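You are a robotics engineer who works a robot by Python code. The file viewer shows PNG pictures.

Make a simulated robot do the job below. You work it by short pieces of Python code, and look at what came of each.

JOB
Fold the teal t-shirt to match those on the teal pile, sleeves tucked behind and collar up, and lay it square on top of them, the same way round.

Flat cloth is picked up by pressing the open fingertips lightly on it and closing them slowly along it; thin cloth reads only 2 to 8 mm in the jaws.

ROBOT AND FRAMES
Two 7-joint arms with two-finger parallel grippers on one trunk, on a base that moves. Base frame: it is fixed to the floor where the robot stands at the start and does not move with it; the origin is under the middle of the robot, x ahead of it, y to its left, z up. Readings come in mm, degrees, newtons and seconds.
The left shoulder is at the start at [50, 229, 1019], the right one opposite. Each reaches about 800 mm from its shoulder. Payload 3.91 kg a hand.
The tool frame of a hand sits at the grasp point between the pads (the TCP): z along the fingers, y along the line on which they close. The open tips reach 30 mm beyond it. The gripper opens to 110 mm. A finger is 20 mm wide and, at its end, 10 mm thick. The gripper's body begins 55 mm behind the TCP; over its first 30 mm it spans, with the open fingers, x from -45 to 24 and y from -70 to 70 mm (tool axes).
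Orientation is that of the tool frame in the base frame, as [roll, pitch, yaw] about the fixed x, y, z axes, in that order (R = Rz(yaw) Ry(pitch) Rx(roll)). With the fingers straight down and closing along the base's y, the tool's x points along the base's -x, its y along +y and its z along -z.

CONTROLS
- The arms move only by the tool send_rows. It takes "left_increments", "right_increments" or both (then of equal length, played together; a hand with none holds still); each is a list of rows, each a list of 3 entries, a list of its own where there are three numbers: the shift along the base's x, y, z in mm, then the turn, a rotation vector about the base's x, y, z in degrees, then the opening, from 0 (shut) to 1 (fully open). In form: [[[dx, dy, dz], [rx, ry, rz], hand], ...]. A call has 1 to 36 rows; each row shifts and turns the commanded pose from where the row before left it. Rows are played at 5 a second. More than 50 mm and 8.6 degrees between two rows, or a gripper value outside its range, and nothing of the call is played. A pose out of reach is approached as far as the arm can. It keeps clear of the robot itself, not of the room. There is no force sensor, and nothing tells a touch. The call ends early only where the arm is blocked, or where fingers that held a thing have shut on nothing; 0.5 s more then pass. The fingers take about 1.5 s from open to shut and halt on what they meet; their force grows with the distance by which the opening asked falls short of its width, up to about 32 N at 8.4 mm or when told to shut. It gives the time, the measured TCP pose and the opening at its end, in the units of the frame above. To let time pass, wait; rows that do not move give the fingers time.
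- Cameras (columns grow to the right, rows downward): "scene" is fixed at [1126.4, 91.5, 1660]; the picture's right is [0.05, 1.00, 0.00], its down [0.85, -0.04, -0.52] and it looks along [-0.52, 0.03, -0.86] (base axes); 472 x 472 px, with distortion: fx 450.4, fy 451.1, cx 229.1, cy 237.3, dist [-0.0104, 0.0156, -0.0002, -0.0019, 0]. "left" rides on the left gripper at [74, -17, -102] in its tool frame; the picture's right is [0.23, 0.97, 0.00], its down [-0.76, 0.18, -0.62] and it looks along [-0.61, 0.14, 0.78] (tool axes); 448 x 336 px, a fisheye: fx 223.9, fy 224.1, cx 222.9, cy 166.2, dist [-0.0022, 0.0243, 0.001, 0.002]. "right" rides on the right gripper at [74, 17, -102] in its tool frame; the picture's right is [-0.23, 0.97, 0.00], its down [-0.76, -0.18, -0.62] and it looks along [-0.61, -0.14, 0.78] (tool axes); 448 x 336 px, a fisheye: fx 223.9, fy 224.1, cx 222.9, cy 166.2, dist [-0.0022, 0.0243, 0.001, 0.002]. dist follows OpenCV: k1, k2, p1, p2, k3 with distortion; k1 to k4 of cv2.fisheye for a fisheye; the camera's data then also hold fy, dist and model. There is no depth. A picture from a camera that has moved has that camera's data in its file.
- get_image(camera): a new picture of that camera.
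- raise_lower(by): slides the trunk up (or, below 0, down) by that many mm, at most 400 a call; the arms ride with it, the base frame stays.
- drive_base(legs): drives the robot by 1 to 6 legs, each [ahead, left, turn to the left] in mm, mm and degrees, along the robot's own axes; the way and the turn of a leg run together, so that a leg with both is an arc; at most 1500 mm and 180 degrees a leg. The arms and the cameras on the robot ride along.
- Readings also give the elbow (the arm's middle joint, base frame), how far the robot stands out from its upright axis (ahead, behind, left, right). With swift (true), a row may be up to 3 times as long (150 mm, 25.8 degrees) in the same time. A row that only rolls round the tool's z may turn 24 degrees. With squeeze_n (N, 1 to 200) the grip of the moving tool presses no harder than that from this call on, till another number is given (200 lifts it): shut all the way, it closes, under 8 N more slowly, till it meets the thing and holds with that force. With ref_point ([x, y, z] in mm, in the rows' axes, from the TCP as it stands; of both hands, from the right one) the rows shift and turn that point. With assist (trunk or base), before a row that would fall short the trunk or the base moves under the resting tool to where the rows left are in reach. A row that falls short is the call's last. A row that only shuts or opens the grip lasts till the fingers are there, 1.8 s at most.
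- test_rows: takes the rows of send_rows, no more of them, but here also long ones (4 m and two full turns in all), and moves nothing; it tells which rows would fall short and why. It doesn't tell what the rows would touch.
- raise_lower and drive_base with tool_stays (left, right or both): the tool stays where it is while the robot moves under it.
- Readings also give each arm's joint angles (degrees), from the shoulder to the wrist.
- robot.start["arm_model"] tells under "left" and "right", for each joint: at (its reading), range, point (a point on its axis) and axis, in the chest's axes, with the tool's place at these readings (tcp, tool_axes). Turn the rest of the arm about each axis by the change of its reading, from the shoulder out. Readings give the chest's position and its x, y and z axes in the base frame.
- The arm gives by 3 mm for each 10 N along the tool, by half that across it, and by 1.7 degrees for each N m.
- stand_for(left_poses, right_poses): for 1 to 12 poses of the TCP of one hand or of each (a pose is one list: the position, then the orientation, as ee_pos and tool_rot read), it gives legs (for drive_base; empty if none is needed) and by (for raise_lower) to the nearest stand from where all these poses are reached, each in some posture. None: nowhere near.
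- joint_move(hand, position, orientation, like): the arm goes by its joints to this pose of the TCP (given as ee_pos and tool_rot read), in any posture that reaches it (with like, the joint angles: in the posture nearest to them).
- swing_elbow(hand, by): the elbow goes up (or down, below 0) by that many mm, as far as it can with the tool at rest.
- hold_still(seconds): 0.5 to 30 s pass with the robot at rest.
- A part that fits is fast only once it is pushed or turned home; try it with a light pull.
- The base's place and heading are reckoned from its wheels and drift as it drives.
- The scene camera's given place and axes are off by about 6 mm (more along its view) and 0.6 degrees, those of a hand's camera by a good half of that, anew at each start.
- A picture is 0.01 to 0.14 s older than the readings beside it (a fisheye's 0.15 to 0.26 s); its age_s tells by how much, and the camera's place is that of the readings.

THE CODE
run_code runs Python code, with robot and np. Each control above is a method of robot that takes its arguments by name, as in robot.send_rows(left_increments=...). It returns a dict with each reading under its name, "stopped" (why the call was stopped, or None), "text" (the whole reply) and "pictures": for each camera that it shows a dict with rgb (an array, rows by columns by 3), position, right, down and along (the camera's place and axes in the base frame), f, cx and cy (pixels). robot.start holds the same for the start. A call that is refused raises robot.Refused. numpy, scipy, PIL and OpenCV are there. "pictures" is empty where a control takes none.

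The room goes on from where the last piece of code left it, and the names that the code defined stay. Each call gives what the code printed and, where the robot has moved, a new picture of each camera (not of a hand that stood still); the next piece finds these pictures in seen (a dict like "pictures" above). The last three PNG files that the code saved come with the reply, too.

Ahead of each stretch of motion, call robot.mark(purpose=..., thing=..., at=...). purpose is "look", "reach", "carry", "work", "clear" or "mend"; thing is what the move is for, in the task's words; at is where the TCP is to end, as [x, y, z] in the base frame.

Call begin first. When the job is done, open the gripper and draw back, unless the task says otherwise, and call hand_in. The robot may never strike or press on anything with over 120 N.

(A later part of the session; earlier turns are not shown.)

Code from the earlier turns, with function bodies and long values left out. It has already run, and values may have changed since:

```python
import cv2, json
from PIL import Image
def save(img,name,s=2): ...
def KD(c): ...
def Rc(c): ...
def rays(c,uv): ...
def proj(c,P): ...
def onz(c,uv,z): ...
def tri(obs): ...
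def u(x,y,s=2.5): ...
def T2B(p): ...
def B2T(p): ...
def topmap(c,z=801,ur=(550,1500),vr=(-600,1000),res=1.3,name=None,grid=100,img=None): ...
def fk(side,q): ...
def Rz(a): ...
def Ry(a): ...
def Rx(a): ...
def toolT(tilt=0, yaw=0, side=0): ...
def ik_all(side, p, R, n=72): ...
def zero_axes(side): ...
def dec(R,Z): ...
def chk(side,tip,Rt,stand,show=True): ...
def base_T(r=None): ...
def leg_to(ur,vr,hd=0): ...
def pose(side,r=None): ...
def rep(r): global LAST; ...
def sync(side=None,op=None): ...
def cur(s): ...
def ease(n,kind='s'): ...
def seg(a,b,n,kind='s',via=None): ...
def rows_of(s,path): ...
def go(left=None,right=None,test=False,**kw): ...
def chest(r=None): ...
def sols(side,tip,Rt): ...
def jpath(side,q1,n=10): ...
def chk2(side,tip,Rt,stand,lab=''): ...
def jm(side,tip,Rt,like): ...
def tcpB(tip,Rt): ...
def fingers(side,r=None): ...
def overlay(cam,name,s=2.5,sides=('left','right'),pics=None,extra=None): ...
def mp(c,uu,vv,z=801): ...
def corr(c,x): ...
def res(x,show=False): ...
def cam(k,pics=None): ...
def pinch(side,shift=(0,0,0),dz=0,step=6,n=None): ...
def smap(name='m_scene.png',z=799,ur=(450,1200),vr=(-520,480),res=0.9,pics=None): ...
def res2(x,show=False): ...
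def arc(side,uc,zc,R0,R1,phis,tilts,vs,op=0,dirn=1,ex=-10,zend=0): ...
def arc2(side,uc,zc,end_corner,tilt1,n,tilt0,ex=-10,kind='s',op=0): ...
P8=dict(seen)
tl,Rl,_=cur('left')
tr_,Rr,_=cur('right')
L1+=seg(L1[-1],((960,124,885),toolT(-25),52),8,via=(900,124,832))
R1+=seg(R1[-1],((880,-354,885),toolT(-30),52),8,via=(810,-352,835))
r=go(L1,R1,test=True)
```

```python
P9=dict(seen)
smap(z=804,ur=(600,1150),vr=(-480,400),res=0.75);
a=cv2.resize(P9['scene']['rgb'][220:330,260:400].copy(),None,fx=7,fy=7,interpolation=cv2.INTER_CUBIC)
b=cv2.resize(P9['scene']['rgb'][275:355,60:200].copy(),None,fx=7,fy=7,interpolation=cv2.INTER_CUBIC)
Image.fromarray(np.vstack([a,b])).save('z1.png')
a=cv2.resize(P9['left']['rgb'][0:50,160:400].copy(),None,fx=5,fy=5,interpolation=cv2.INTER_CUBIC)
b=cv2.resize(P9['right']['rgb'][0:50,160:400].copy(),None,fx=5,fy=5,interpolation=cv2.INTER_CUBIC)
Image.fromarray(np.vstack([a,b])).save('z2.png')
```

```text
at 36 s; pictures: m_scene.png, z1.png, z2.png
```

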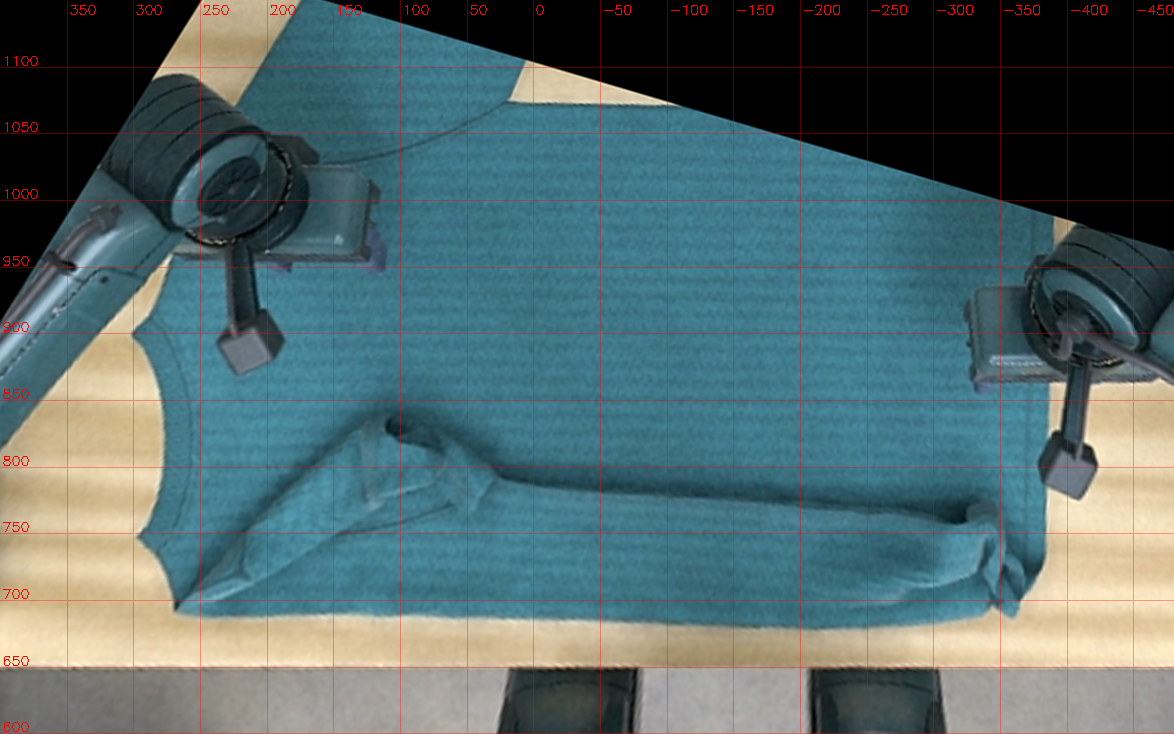

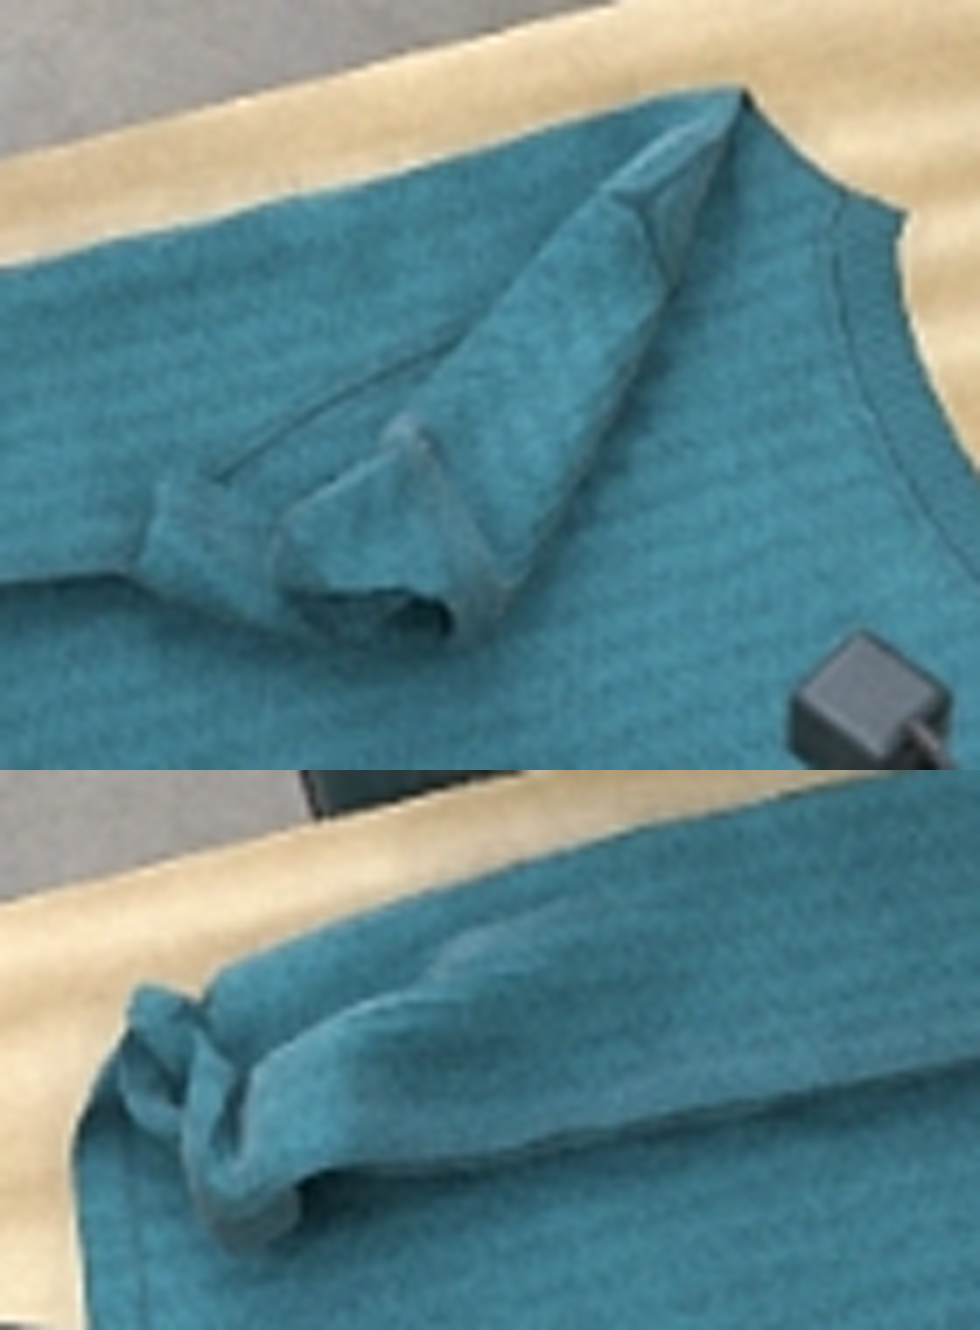

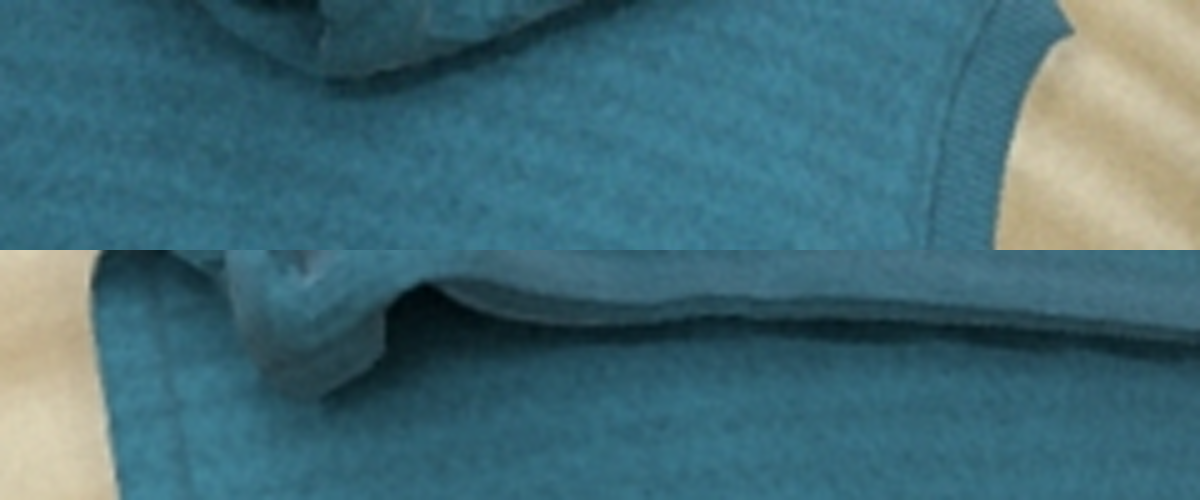

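```python
OD=np.array([-11.,-1,0])   # told = scene-frame + OD
def camS(k,pics=None,od=None):
    c=cam(k,pics)
    if k!='scene':
        c=dict(c);c['position']=c['position']-T2B(OD if od is None else od)
    return c
for a,b in [((242,10),(105.7,334.3)),((245,6),(106.4,331.4)),((224,30),(95.7,343.6))]:
    X,e=tri([(camS('right',P9),a),(camS('scene',P9),b)]);print(B2T(X),e)
L1=seg(cur('left'),((778,116,858),toolT(-8),40),7)
R1=seg(cur('right'),((755,-345,858),toolT(-12),36),7)
robot.mark(purpose='mend',thing='teal t-shirt (curled sleeve tip and hem corner)',at=tcpB((775,116,812),toolT(-5)))
r=go(L1,R1,test=True)
if 'short' not in r['text']:
    go(L1,R1)
```

```text
[ 766.8 -315.8  818.4] [1.5088692993585802, 1.5088692993585253]
[ 764.  -312.5  822.4] [0.6256149678333458, 0.625614967833365]
[ 772.9 -340.   795.8] [0.9290933163477642, 0.9290933163475353]
left rows 7 max step 35.1 mm 3.1 deg
right rows 7 max step 24.9 mm 3.3 deg
every row is in reach
left rows 7 max step 35.1 mm 3.1 deg
right rows 7 max step 24.9 mm 3.3 deg
t 38.3 stopped None base [ 517.8 -140.5    0.2] chest [ 520.2 -139.9 1219.7] out [340.0, 300.0, 570.0, 540.0]
  left tipT [778.2 115.4 858. ] zT [-0.14, -0.0, -0.99] open 41.1 q [69.0, 70.0, -101.0, 133.0, 70.0, -76.0, 66.0] elbT [ 685.  373. 1171.]
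  right tipT [ 753.7 -344.6  858. ] zT [-0.21, 0.0, -0.98] open 35.9 q [90.0, 55.0, -126.0, 135.0, -104.0, 67.0, -99.0] elbT [ 763. -612. 1207.]
  err left [ 0.1 -0.5 -0. ] 0.3 deg
  err right [-1.3  0.3  0.1] 0.2 deg
at 38 s; pictures: scene, right, left
```

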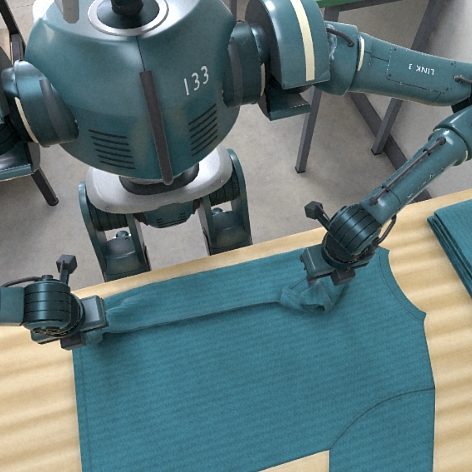

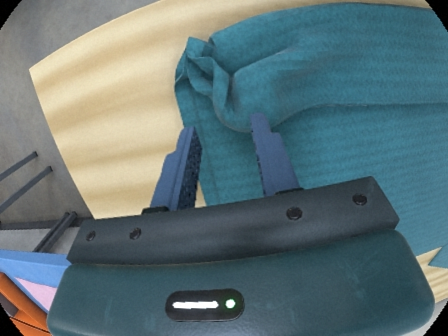

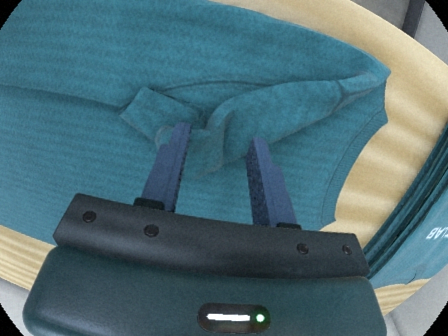

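```python
P10=dict(seen)
def enh(img,s):
    im=cv2.resize(np.ascontiguousarray(img),None,fx=s,fy=s,interpolation=cv2.INTER_CUBIC).astype(np.float32)
    g=im[...,1]*.5+im[...,2]*.5;teal=(im[...,2]>im[...,0]+20)
    lo,hi=np.percentile(g[teal],[1,99.7]);return np.clip((im-lo*.6)*(235/(hi-lo*.6)),0,255).astype(np.uint8)
Image.fromarray(enh(P10['left']['rgb'][55:200,105:305],6)).save('z1.png')
Image.fromarray(enh(P10['right']['rgb'][15:160,150:350],6)).save('z2.png')
a=enh(P9['scene']['rgb'][260:325,270:355],11);b=enh(P9['scene']['rgb'][292:352,62:147],11)
Image.fromarray(np.vstack([a,b])).save('z3.png')
```

```text
at 38 s; pictures: z1.png, z2.png, z3.png
```

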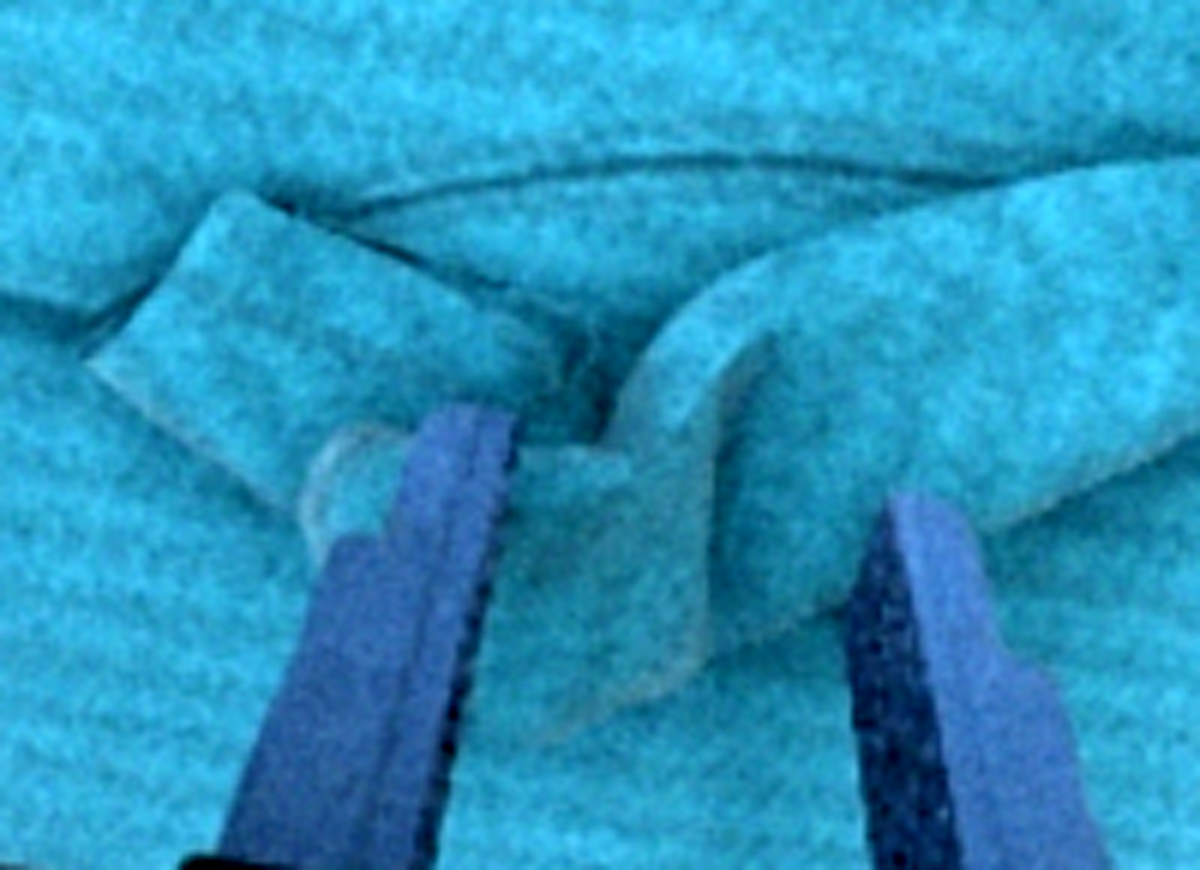

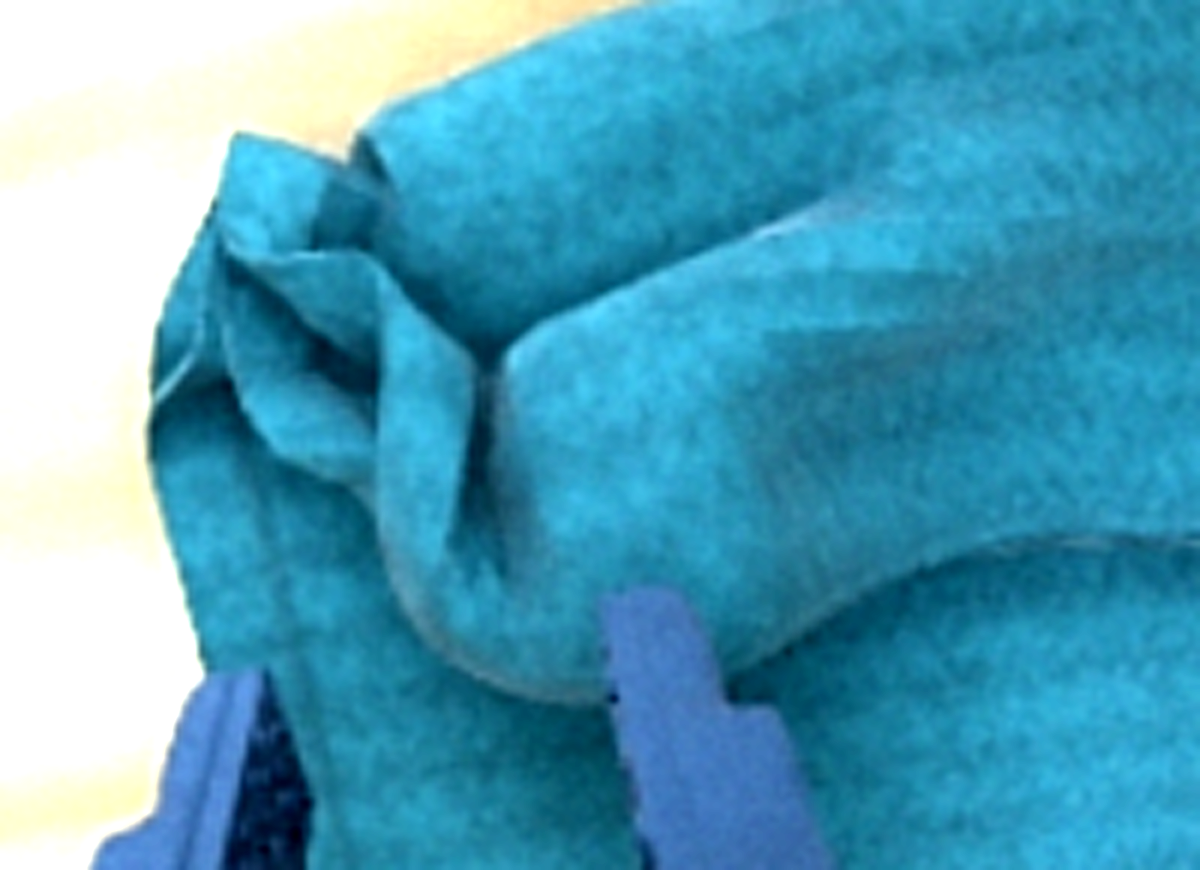

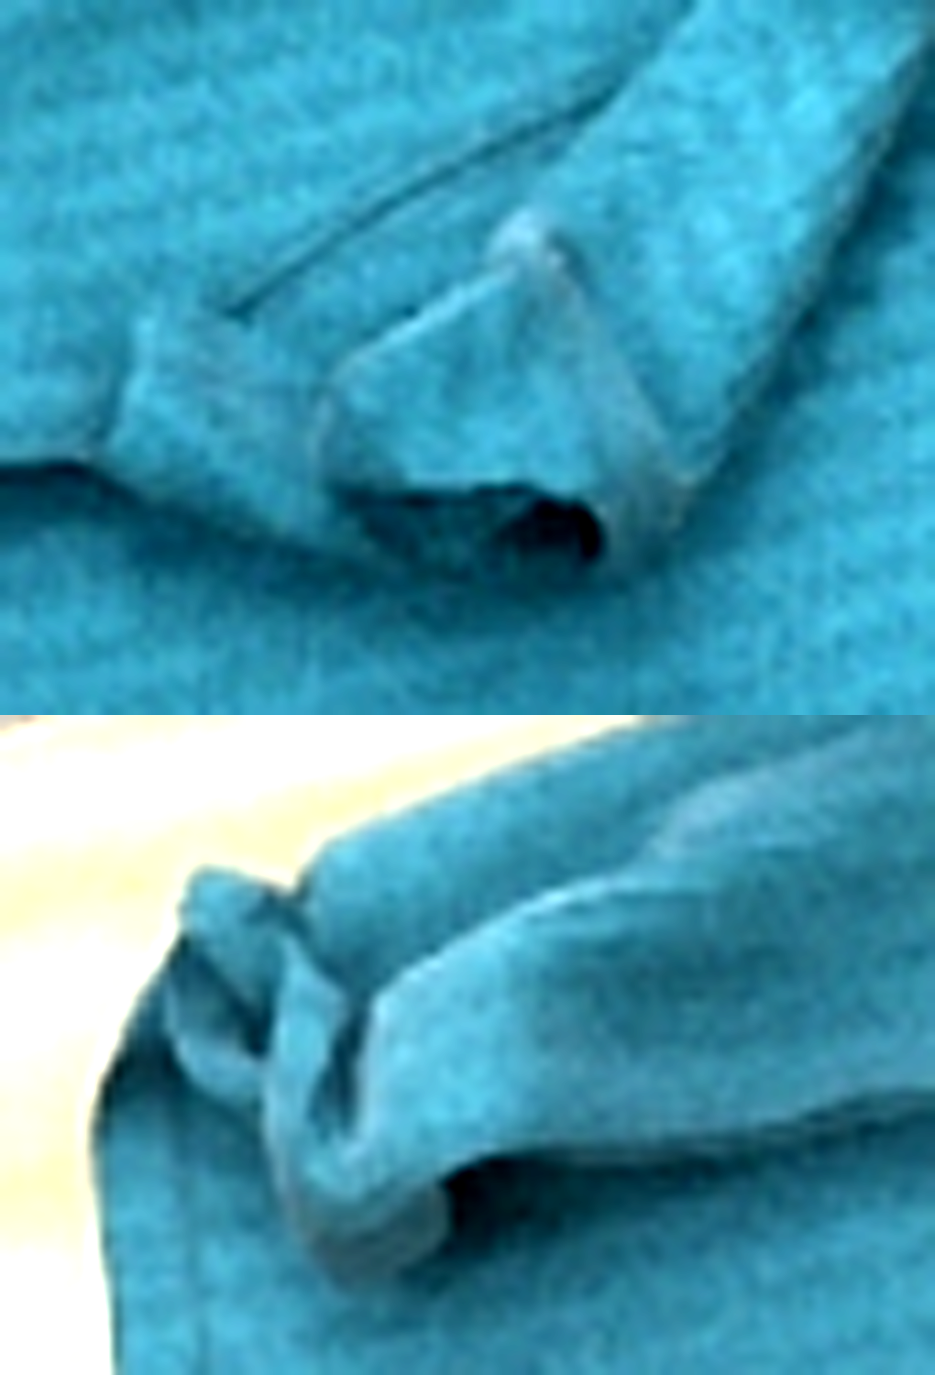

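```python
def zz(p,x0,y0,s,oy=0): return [(p[0]+.5)/s-.5+x0,(p[1]-oy+.5)/s-.5+y0]
cl=camS('left',P10);cr=camS('right',P10);cs=camS('scene',P9)
for nm,a,b in [('cuff low',(232,192),(150,310)),('armpit',(88,362),(95,460)),('seam x',(985,183),(610,92)),('peak',(680,420),(520,245)),('peak2',(720,390),(545,240)),('cuff raised',(330,445),(335,385)),('tip',(540,740),(620,570)),('bend',(705,665),(690,495))]:
    X,e=tri([(cl,zz(a,105,55,6)),(cs,zz(b,270,260,11))]);print(nm,B2T(X),np.round(e,1))
for nm,a,b in [('corner',(378,268),(283,930)),('c2',(472,360),(343,1010)),('fold end',(235,135),(200,872)),('notch',(358,135),(315,860)),('lip',(275,452),(200,1085)),('bottom',(150,420),(93,1105)),('arch',(505,355),(378,1000)),('seam',(378,490),(265,1110)),('seam2',(410,600),(290,1200))]:
    X,e=tri([(cr,zz(a,150,15,6)),(cs,zz(b,62,292,11,715))]);print(nm,B2T(X),np.round(e,1))
```

```text
cuff low [771.1  46.1 812.8] [1.2 1.2]
armpit [798.3  26.1 816.4] [2. 2.]
seam x [749.8 149.5 806.5] [2.4 2.4]
peak [785.9 112.3 832.1] [2.9 2.9]
peak2 [783.3 118.3 825.6] [1.8 1.8]
cuff raised [800.6  68.6 828.9] [0.6 0.6]
tip [846.2 105.4 823.6] [0. 0.]
bend [833.1 128.  813.1] [1.3 1.3]
corner [ 714.7 -342.2  826.3] [0.9 0.9]
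c2 [ 729.6 -334.3  820.1] [0. 0.]
fold end [ 690.9 -358.6  809.7] [0.7 0.7]
notch [ 694.3 -340.5  807.7] [2.6 2.6]
lip [ 735.9 -361.8  818.8] [1.2 1.2]
bottom [ 728.  -382.5  805. ] [0. 0.]
arch [ 729.6 -329.   819.5] [0.9 0.9]
seam [ 744.3 -350.2  819.8] [0.3 0.3]
seam2 [ 760.8 -349.1  817.1] [0.8 0.8]
at 38 s; pictures: none, as the robot has not moved
```

```python
print(B2T(onz(cam('right',P10),zz((378,268),150,15,6),826)),B2T(onz(cam('right',P10),zz((472,360),150,15,6),820)),B2T(onz(cam('right',P10),zz((505,355),150,15,6),820)))
print(B2T(onz(cam('left',P10),zz((540,740),105,55,6),821)),B2T(onz(cam('left',P10),zz((705,665),105,55,6),815)))
print(B2T(onz(cam('right',P10),(29,68),797)),B2T(onz(cam('right',P10),(150,4),797)))
L1=seg(cur('left'),((832,110,816),toolT(-35),38),7,via=(850,112,860))
R1=seg(cur('right'),((704,-349,818),toolT(-15),22),7,via=(706,-349,860))
r=go(L1,R1,test=True)
```

```text
[[ 704.  -344.1  826. ]] [[ 718.6 -335.3  820. ]] [[ 718.9 -330.9  820. ]]
[[836.9 104.5 821. ]] [[821.5 128.  815. ]]
[[ 637.9 -554.7  797. ]] [[ 636.3 -389.2  797. ]]
left rows 7 max step 18.1 mm 4.9 deg
right rows 7 max step 12.2 mm 0.5 deg
every row is in reach
at 38 s; pictures: scene
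```

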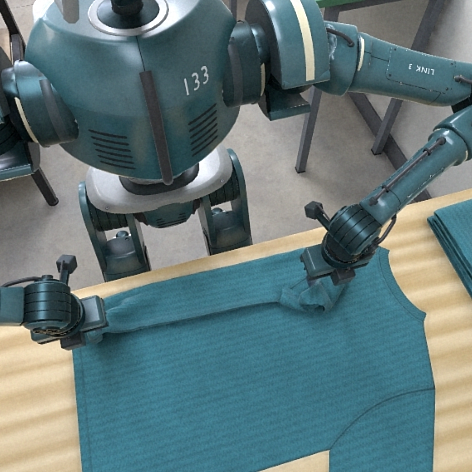

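```python
L1=seg(cur('left'),((830,111,815),toolT(-25),38),7,via=(842,112,860))
R1=seg(cur('right'),((703,-347,816),toolT(-15),24),7,via=(705,-347,860))
r=go(L1,R1)
def handzoom(name='z1.png',s=5,box=(60,200,120,330)):
    ims=[]
    for k in ('left','right'):
        c=robot.get_image(camera=k)['pictures'][k]
        ims.append(enh(c['rgb'][box[0]:box[1],box[2]:box[3]],s))
    Image.fromarray(np.vstack(ims)).save(name)
handzoom()
```

```text
left rows 7 max step 15.8 mm 3.1 deg
right rows 7 max step 12.4 mm 0.5 deg
t 40.2 stopped None base [ 517.8 -140.5    0.2] chest [ 520.2 -139.8 1219.2] out [460.0, 300.0, 530.0, 540.0]
  left tipT [830.  110.9 815.1] zT [-0.42, 0.0, -0.91] open 38.1 q [67.0, 53.0, -99.0, 104.0, 89.0, -82.0, 50.0] elbT [ 754.  326. 1138.]
  right tipT [ 702.5 -346.3  815.8] zT [-0.26, -0.0, -0.97] open 24.2 q [77.0, 55.0, -126.0, 135.0, -115.0, 66.0, -95.0] elbT [ 753. -614. 1165.]
  err left [-0.  -0.1  0.1] 0.0 deg
  err right [-0.6  0.8 -0.2] 0.2 deg
at 40 s; pictures: scene, right, left, z1.png
```

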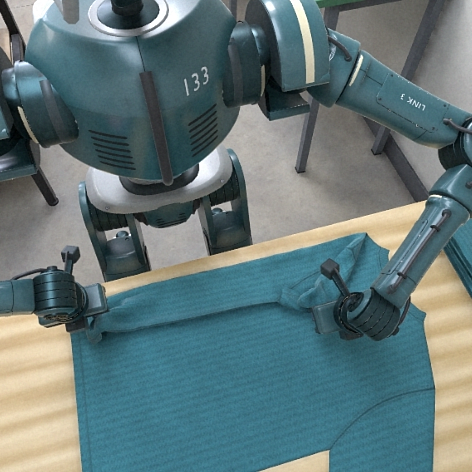

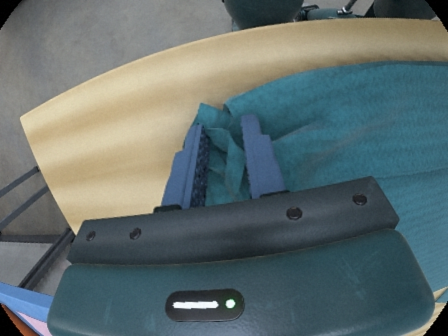

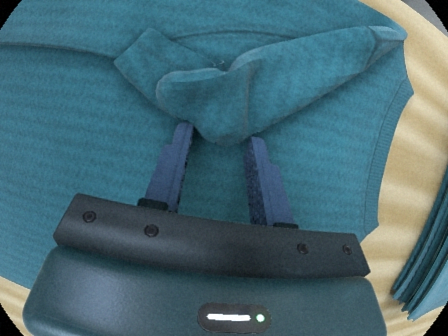

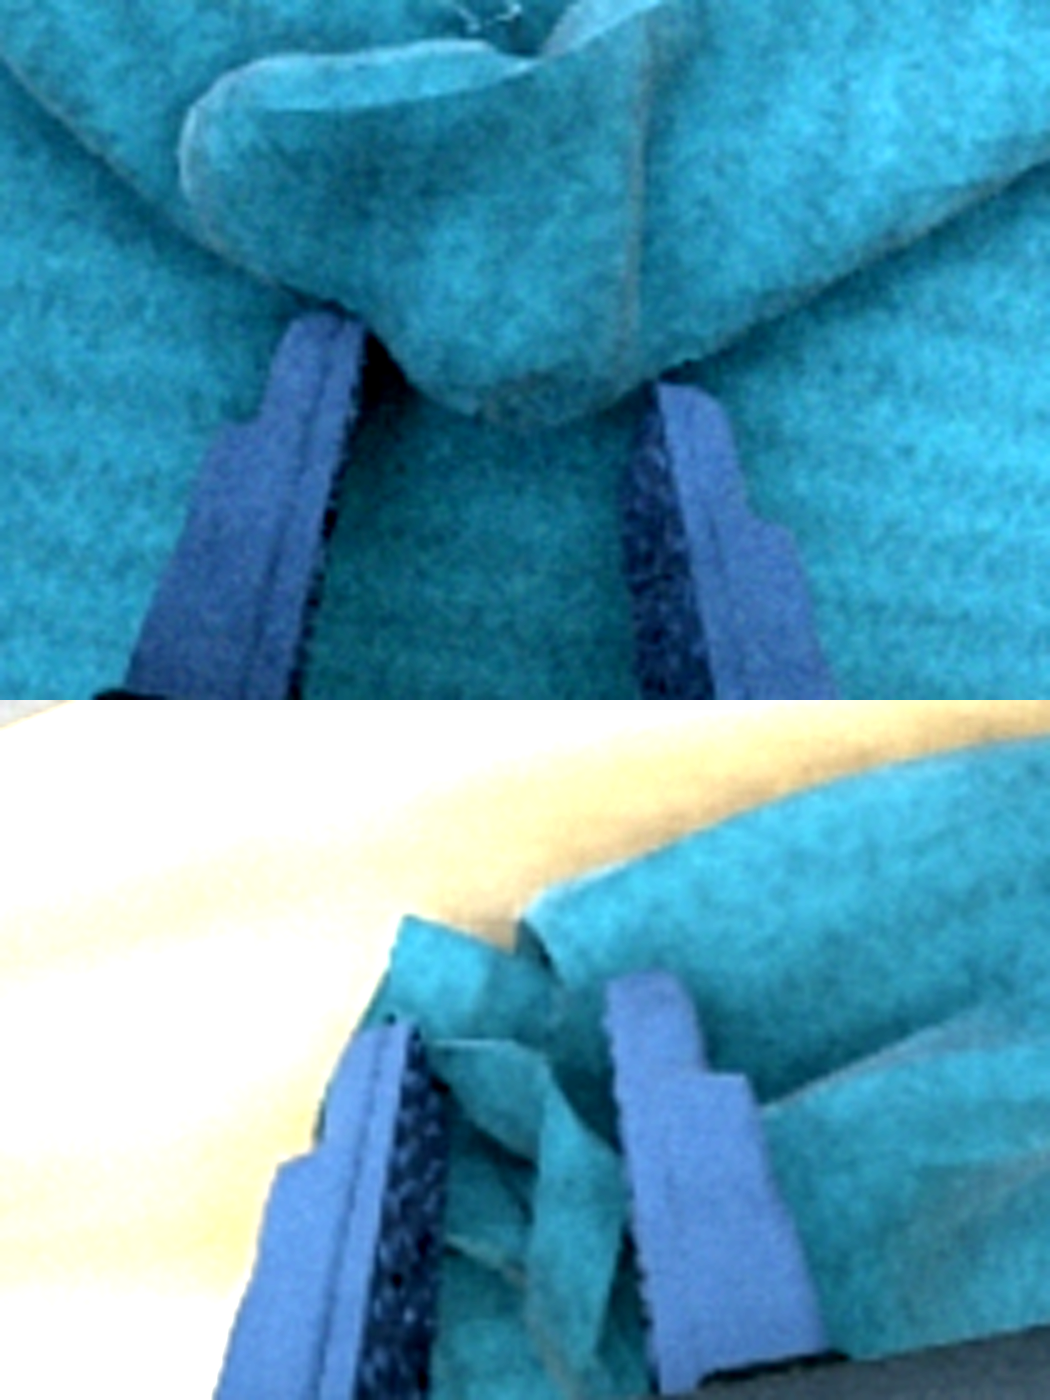

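```python
P11=dict(seen)
for nm,a,b in [('tip',(540,740),(480,420)),('bend',(705,665),(630,385)),('peak',(720,400),(645,20)),('lip',(630,460),(535,65)),('lipL',(305,500),(182,165))]:
    X,e=tri([(cam('left',P10),zz(a,105,55,6)),(cam('left',P11),zz(b,120,60,5))]);print(nm,B2T(X),np.round(e,1))
for nm,a,b in [('tip',(480,420),(620,570)),('tip',(520,428),(620,570)),('bend',(630,385),(690,495)),('lip',(400,380),(520,487)),('lipL',(182,165),(330,410))]:
    X,e=tri([(camS('left',P11),zz(a,120,60,5)),(cs,zz(b,270,260,11))]);print(nm,B2T(X)+OD,np.round(e,1))
for nm,a,b in [('corner',(378,268),(545,1055)),('fold end',(235,135),(407,917)),('c2',(472,360),(615,1160))]:
    X,e=tri([(cam('right',P10),zz(a,150,15,6)),(cam('right',P11),zz(b,120,60,5,700))]);print(nm,B2T(X),np.round(e,1))
print(B2T(cam('left',P11)['position']))
```

```text
tip [829.5 105.5 832.2] [1.3 1.3]
bend [823.4 128.5 811.6] [0. 0.]
peak [775.2 118.7 822.9] [0.9 0.9]
lip [785.1 107.  826.2] [2.1 2.1]
lipL [805.2  62.4 816.1] [0.3 0.3]
tip [832.  108.1 813.3] [0.4 0.4]
tip [831.5 111.9 809.3] [3. 3.]
bend [822.8 126.4 814.6] [1.4 1.4]
lip [823.3  92.4 839.1] [4.7 4.7]
lipL [802.   64.2 839. ] [5.1 5.1]
corner [ 703.6 -344.7  809.9] [0.7 0.7]
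fold end [ 680.4 -359.1  811.2] [1. 1.]
c2 [ 718.9 -336.3  815.3] [0.9 0.9]
[811.7  95.1 966.4]
at 40 s; pictures: none, as the robot has not moved
```

```python
Rl=toolT(-25);Rr=toolT(-15)
L1=seg(cur('left'),((824,110,808),Rl,38),3)+[((824,110,808),Rl,o) for o in (30,22,14,0,0)]
R1=seg(cur('right'),((721,-352,811),Rr,24),3)+[((721,-351,811),Rr,20),((721,-349,811),Rr,17),((721,-348,811),Rr,14),((721,-345,811),Rr,0),((721,-345,811),Rr,0)]
L1+=seg(L1[-1],((842,116,830),toolT(-30),0),4,via=(826,111,822))
R1+=seg(R1[-1],((728,-354,821),toolT(-17,0,8),0),4)
r=go(L1,R1);handzoom()
```

```text
left rows 12 max step 9.6 mm 1.5 deg
right rows 12 max step 8.1 mm 2.5 deg
t 43.1 stopped None base [ 517.8 -140.5    0.2] chest [ 520.  -139.9 1218.3] out [490.0, 300.0, 520.0, 560.0]
  left tipT [842.2 115.6 830. ] zT [-0.5, -0.01, -0.87] open 5.3 q [70.0, 51.0, -100.0, 98.0, 96.0, -87.0, 46.0] elbT [ 765.  318. 1142.]
  right tipT [ 728.2 -353.5  820.6] zT [-0.29, 0.13, -0.95] open 2.2 q [79.0, 62.0, -124.0, 130.0, -104.0, 60.0, -112.0] elbT [ 726. -636. 1178.]
  err left [ 0.3 -0.2  0. ] 0.3 deg
  err right [ 0.1  0.5 -0.4] 0.3 deg
at 44 s; pictures: scene, right, left, z1.png
```

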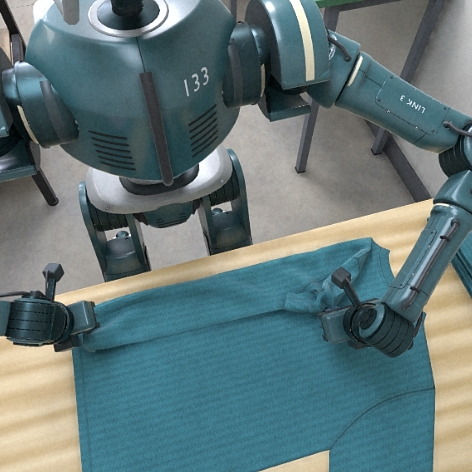

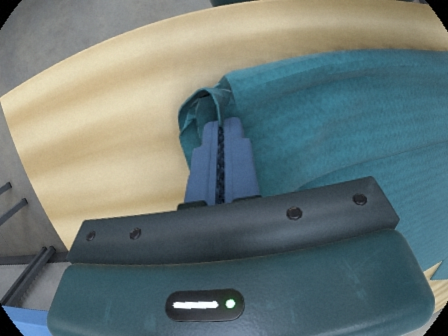

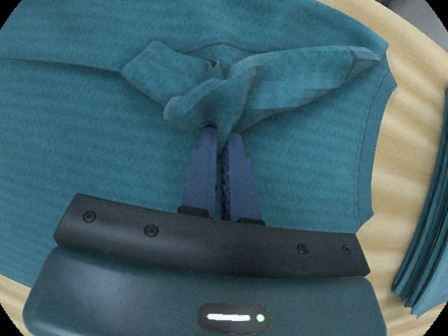

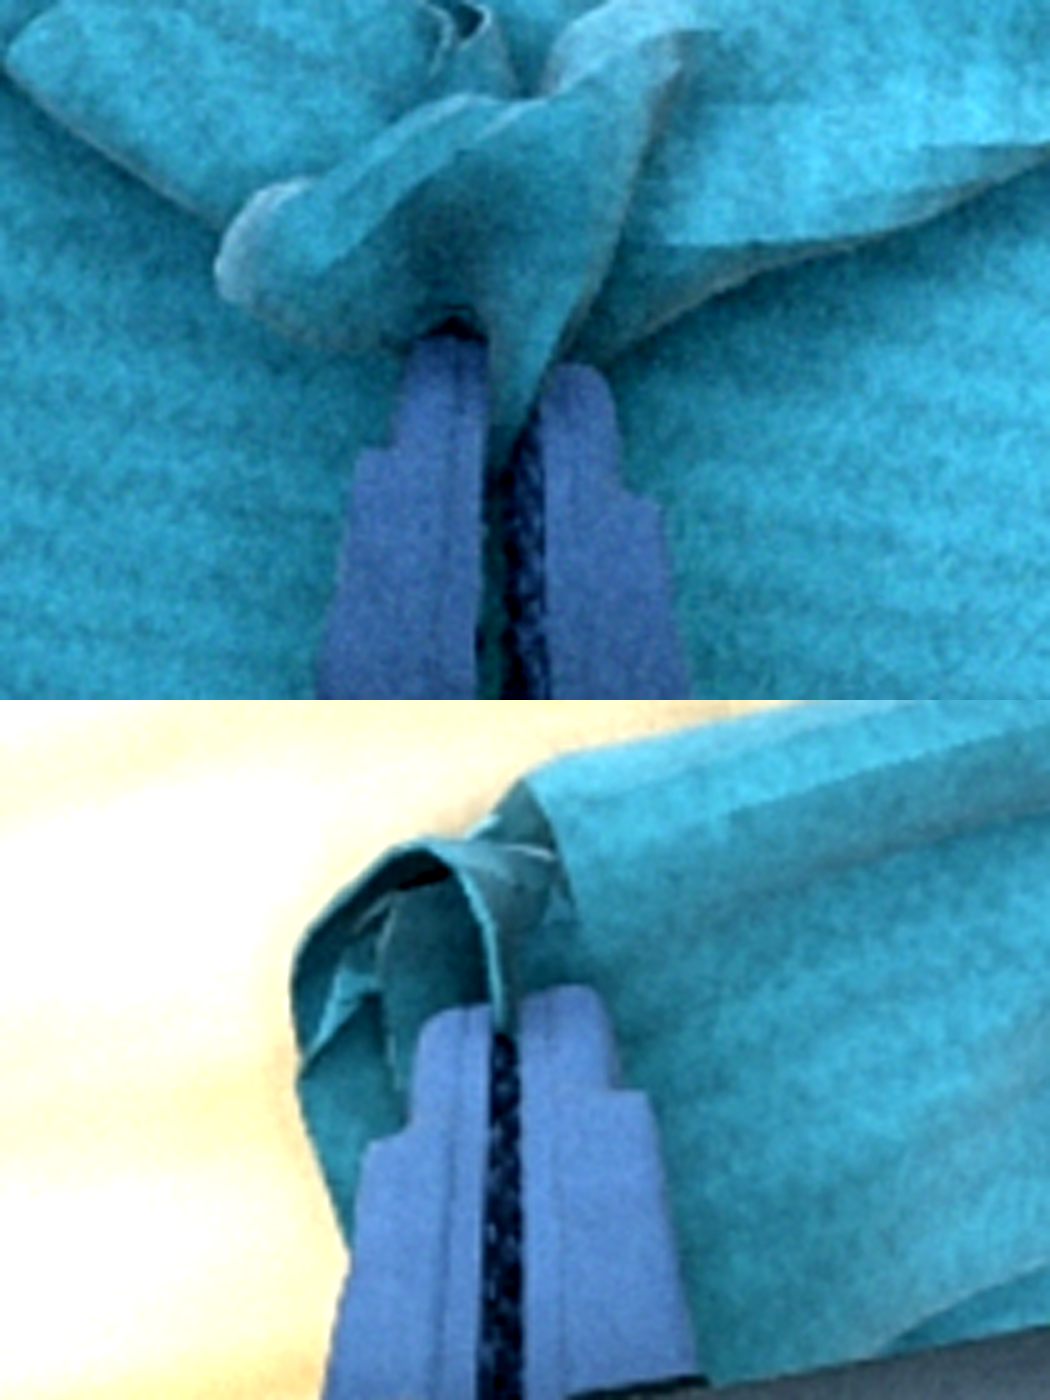

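```python
P12=dict(seen)
a=topmap(cam('scene',P9),z=804,ur=(630,930),vr=(-480,400),res=0.75,grid=50);b=topmap(cam('scene',P12),z=804,ur=(630,930),vr=(-480,400),res=0.75,grid=50)
Image.fromarray(np.vstack([a,b])).save('m_scene.png')
Image.fromarray(enh(P12['left']['rgb'][10:190,110:420],4)).save('z1.png')
Image.fromarray(enh(P12['scene']['rgb'][225:335,265:405],8)).save('z2.png')
```

```text
at 44 s; pictures: m_scene.png, z1.png, z2.png
```

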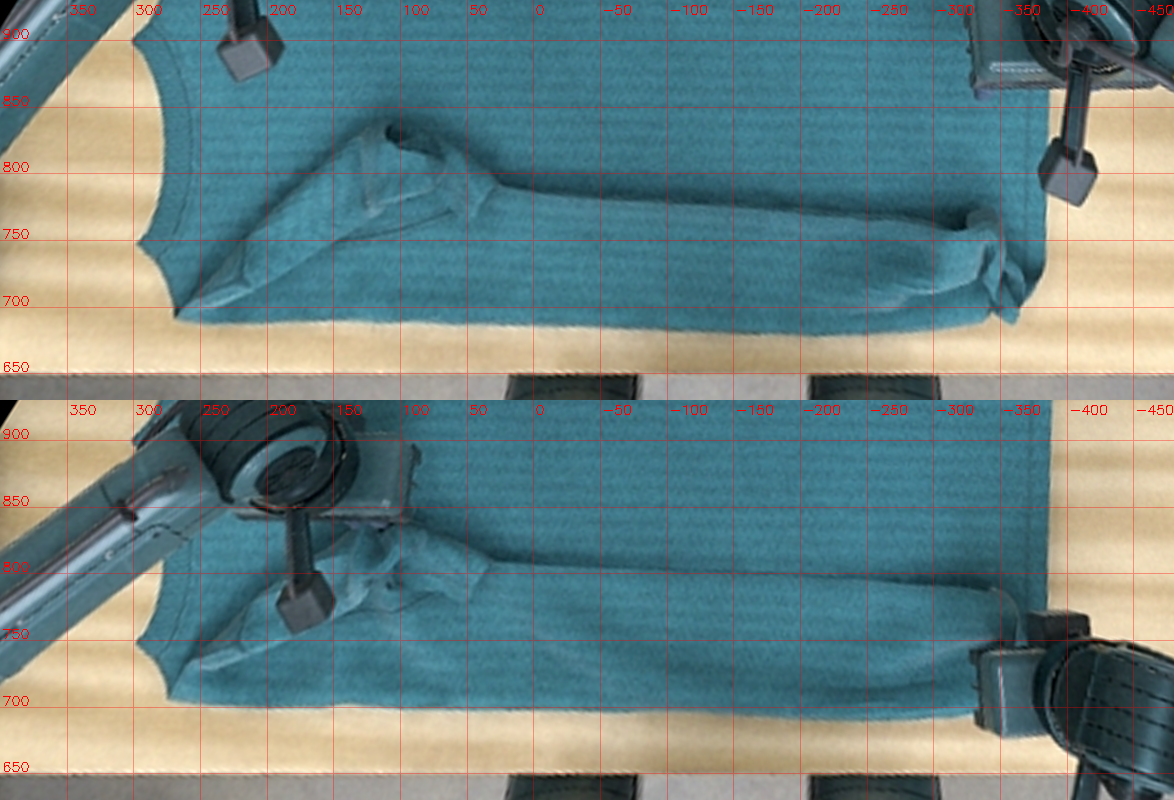

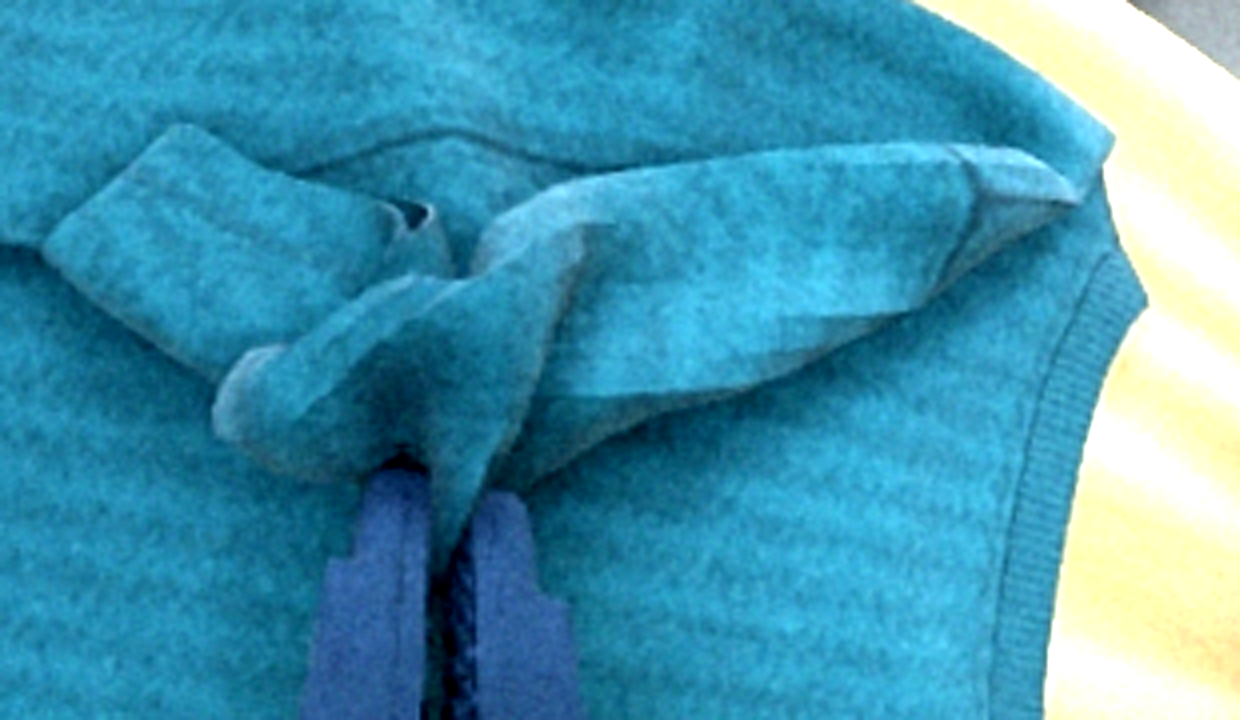

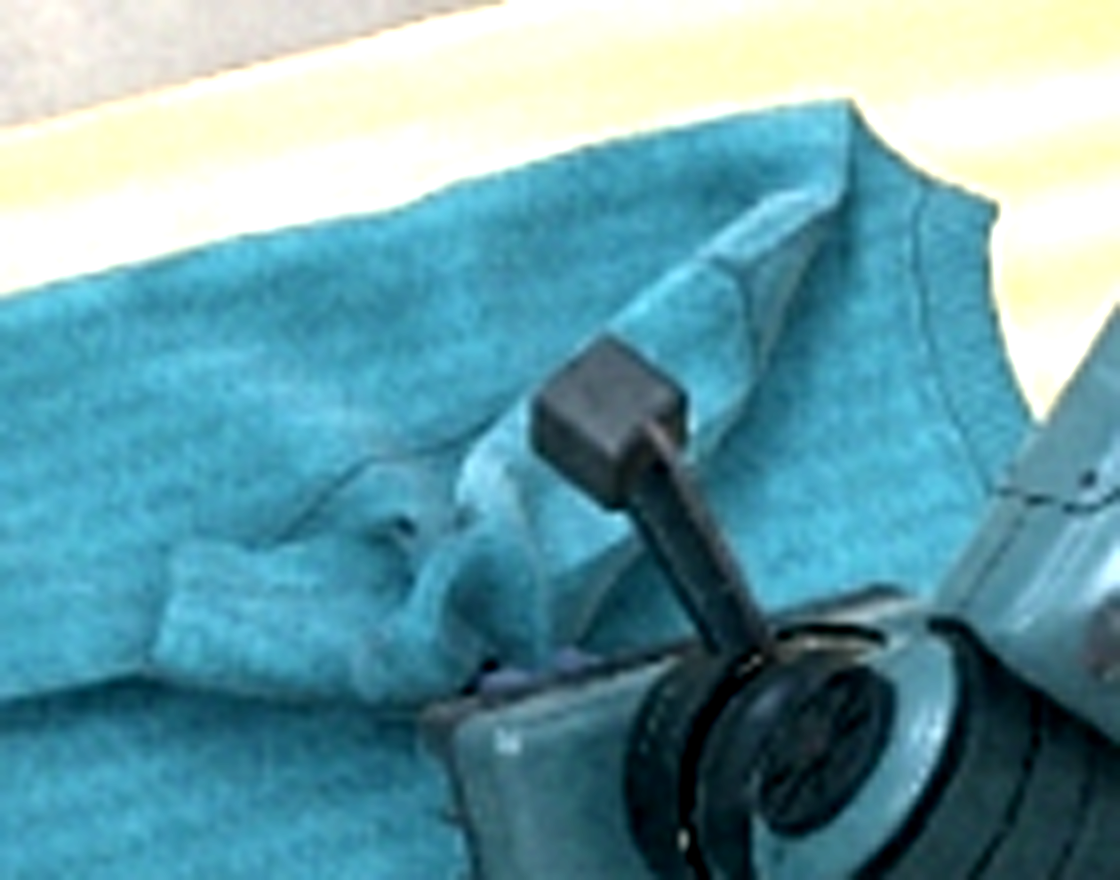

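```python
tl,Rl,_=cur('left')
L1=[(tl,Rl,18),(tl,Rl,32)]+seg((tl,Rl,32),((800,118,862),toolT(-12),32),5,via=(842,117,865))
R1=seg(cur('right'),((727,-372,820),toolT(-17,0,15),0),7)
r=go(L1,R1);handzoom(box=(20,180,120,330),s=4)
```

```text
left rows 7 max step 16.4 mm 4.6 deg
right rows 7 max step 3.9 mm 1.3 deg
t 45.4 stopped None base [ 517.8 -140.5    0.2] chest [ 520.3 -139.8 1218.3] out [380.0, 300.0, 570.0, 580.0]
  left tipT [800.8 118.2 862.2] zT [-0.21, 0.0, -0.98] open 32.3 q [71.0, 66.0, -99.0, 126.0, 78.0, -79.0, 61.0] elbT [ 703.  366. 1169.]
  right tipT [ 726.1 -371.3  819. ] zT [-0.29, 0.24, -0.93] open 2.2 q [79.0, 70.0, -124.0, 129.0, -99.0, 55.0, -127.0] elbT [ 685. -656. 1184.]
  err left [0.7 0.1 0.3] 0.2 deg
  err right [-1.   0.9 -0.9] 0.4 deg
at 45 s; pictures: scene, right, left, z1.png
```

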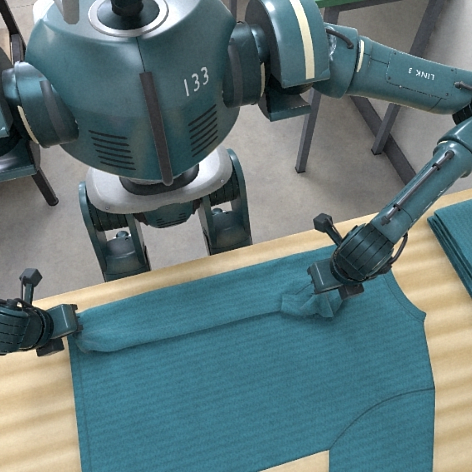

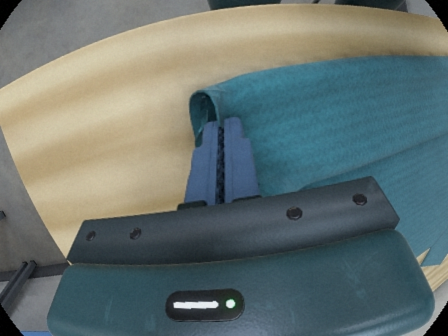

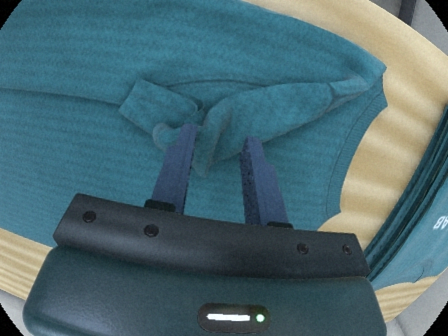

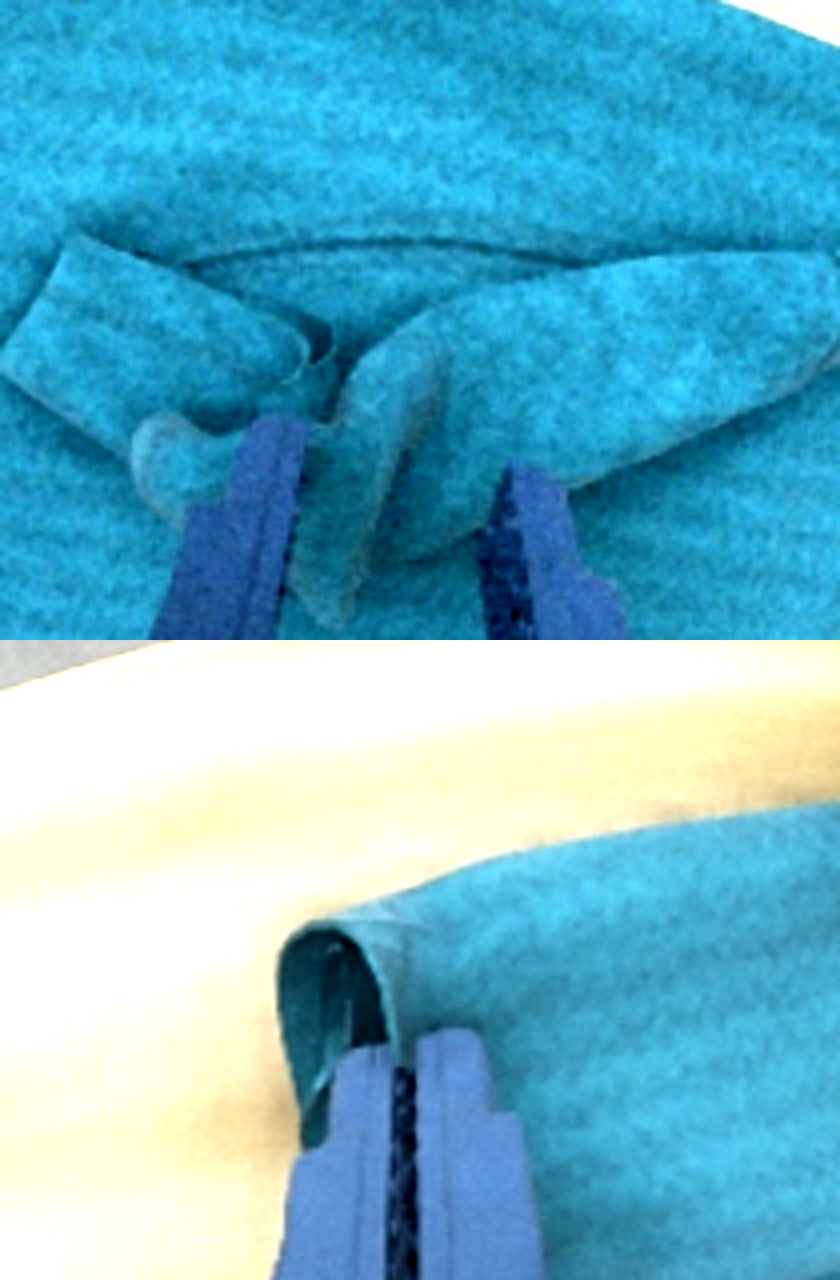

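```python
P13=dict(seen)
a=topmap(cam('scene',P13),z=804,ur=(630,930),vr=(-480,400),res=0.75,grid=50);b=topmap(camS('left',P13),z=815,ur=(650,900),vr=(-20,330),res=0.35,grid=25)
Image.fromarray(a).save('m_scene.png');Image.fromarray(b).save('z1.png')
Image.fromarray(enh(P13['scene']['rgb'][265:335,270:360],11)).save('z2.png')
```

```text
at 45 s; pictures: m_scene.png, z1.png, z2.png
```

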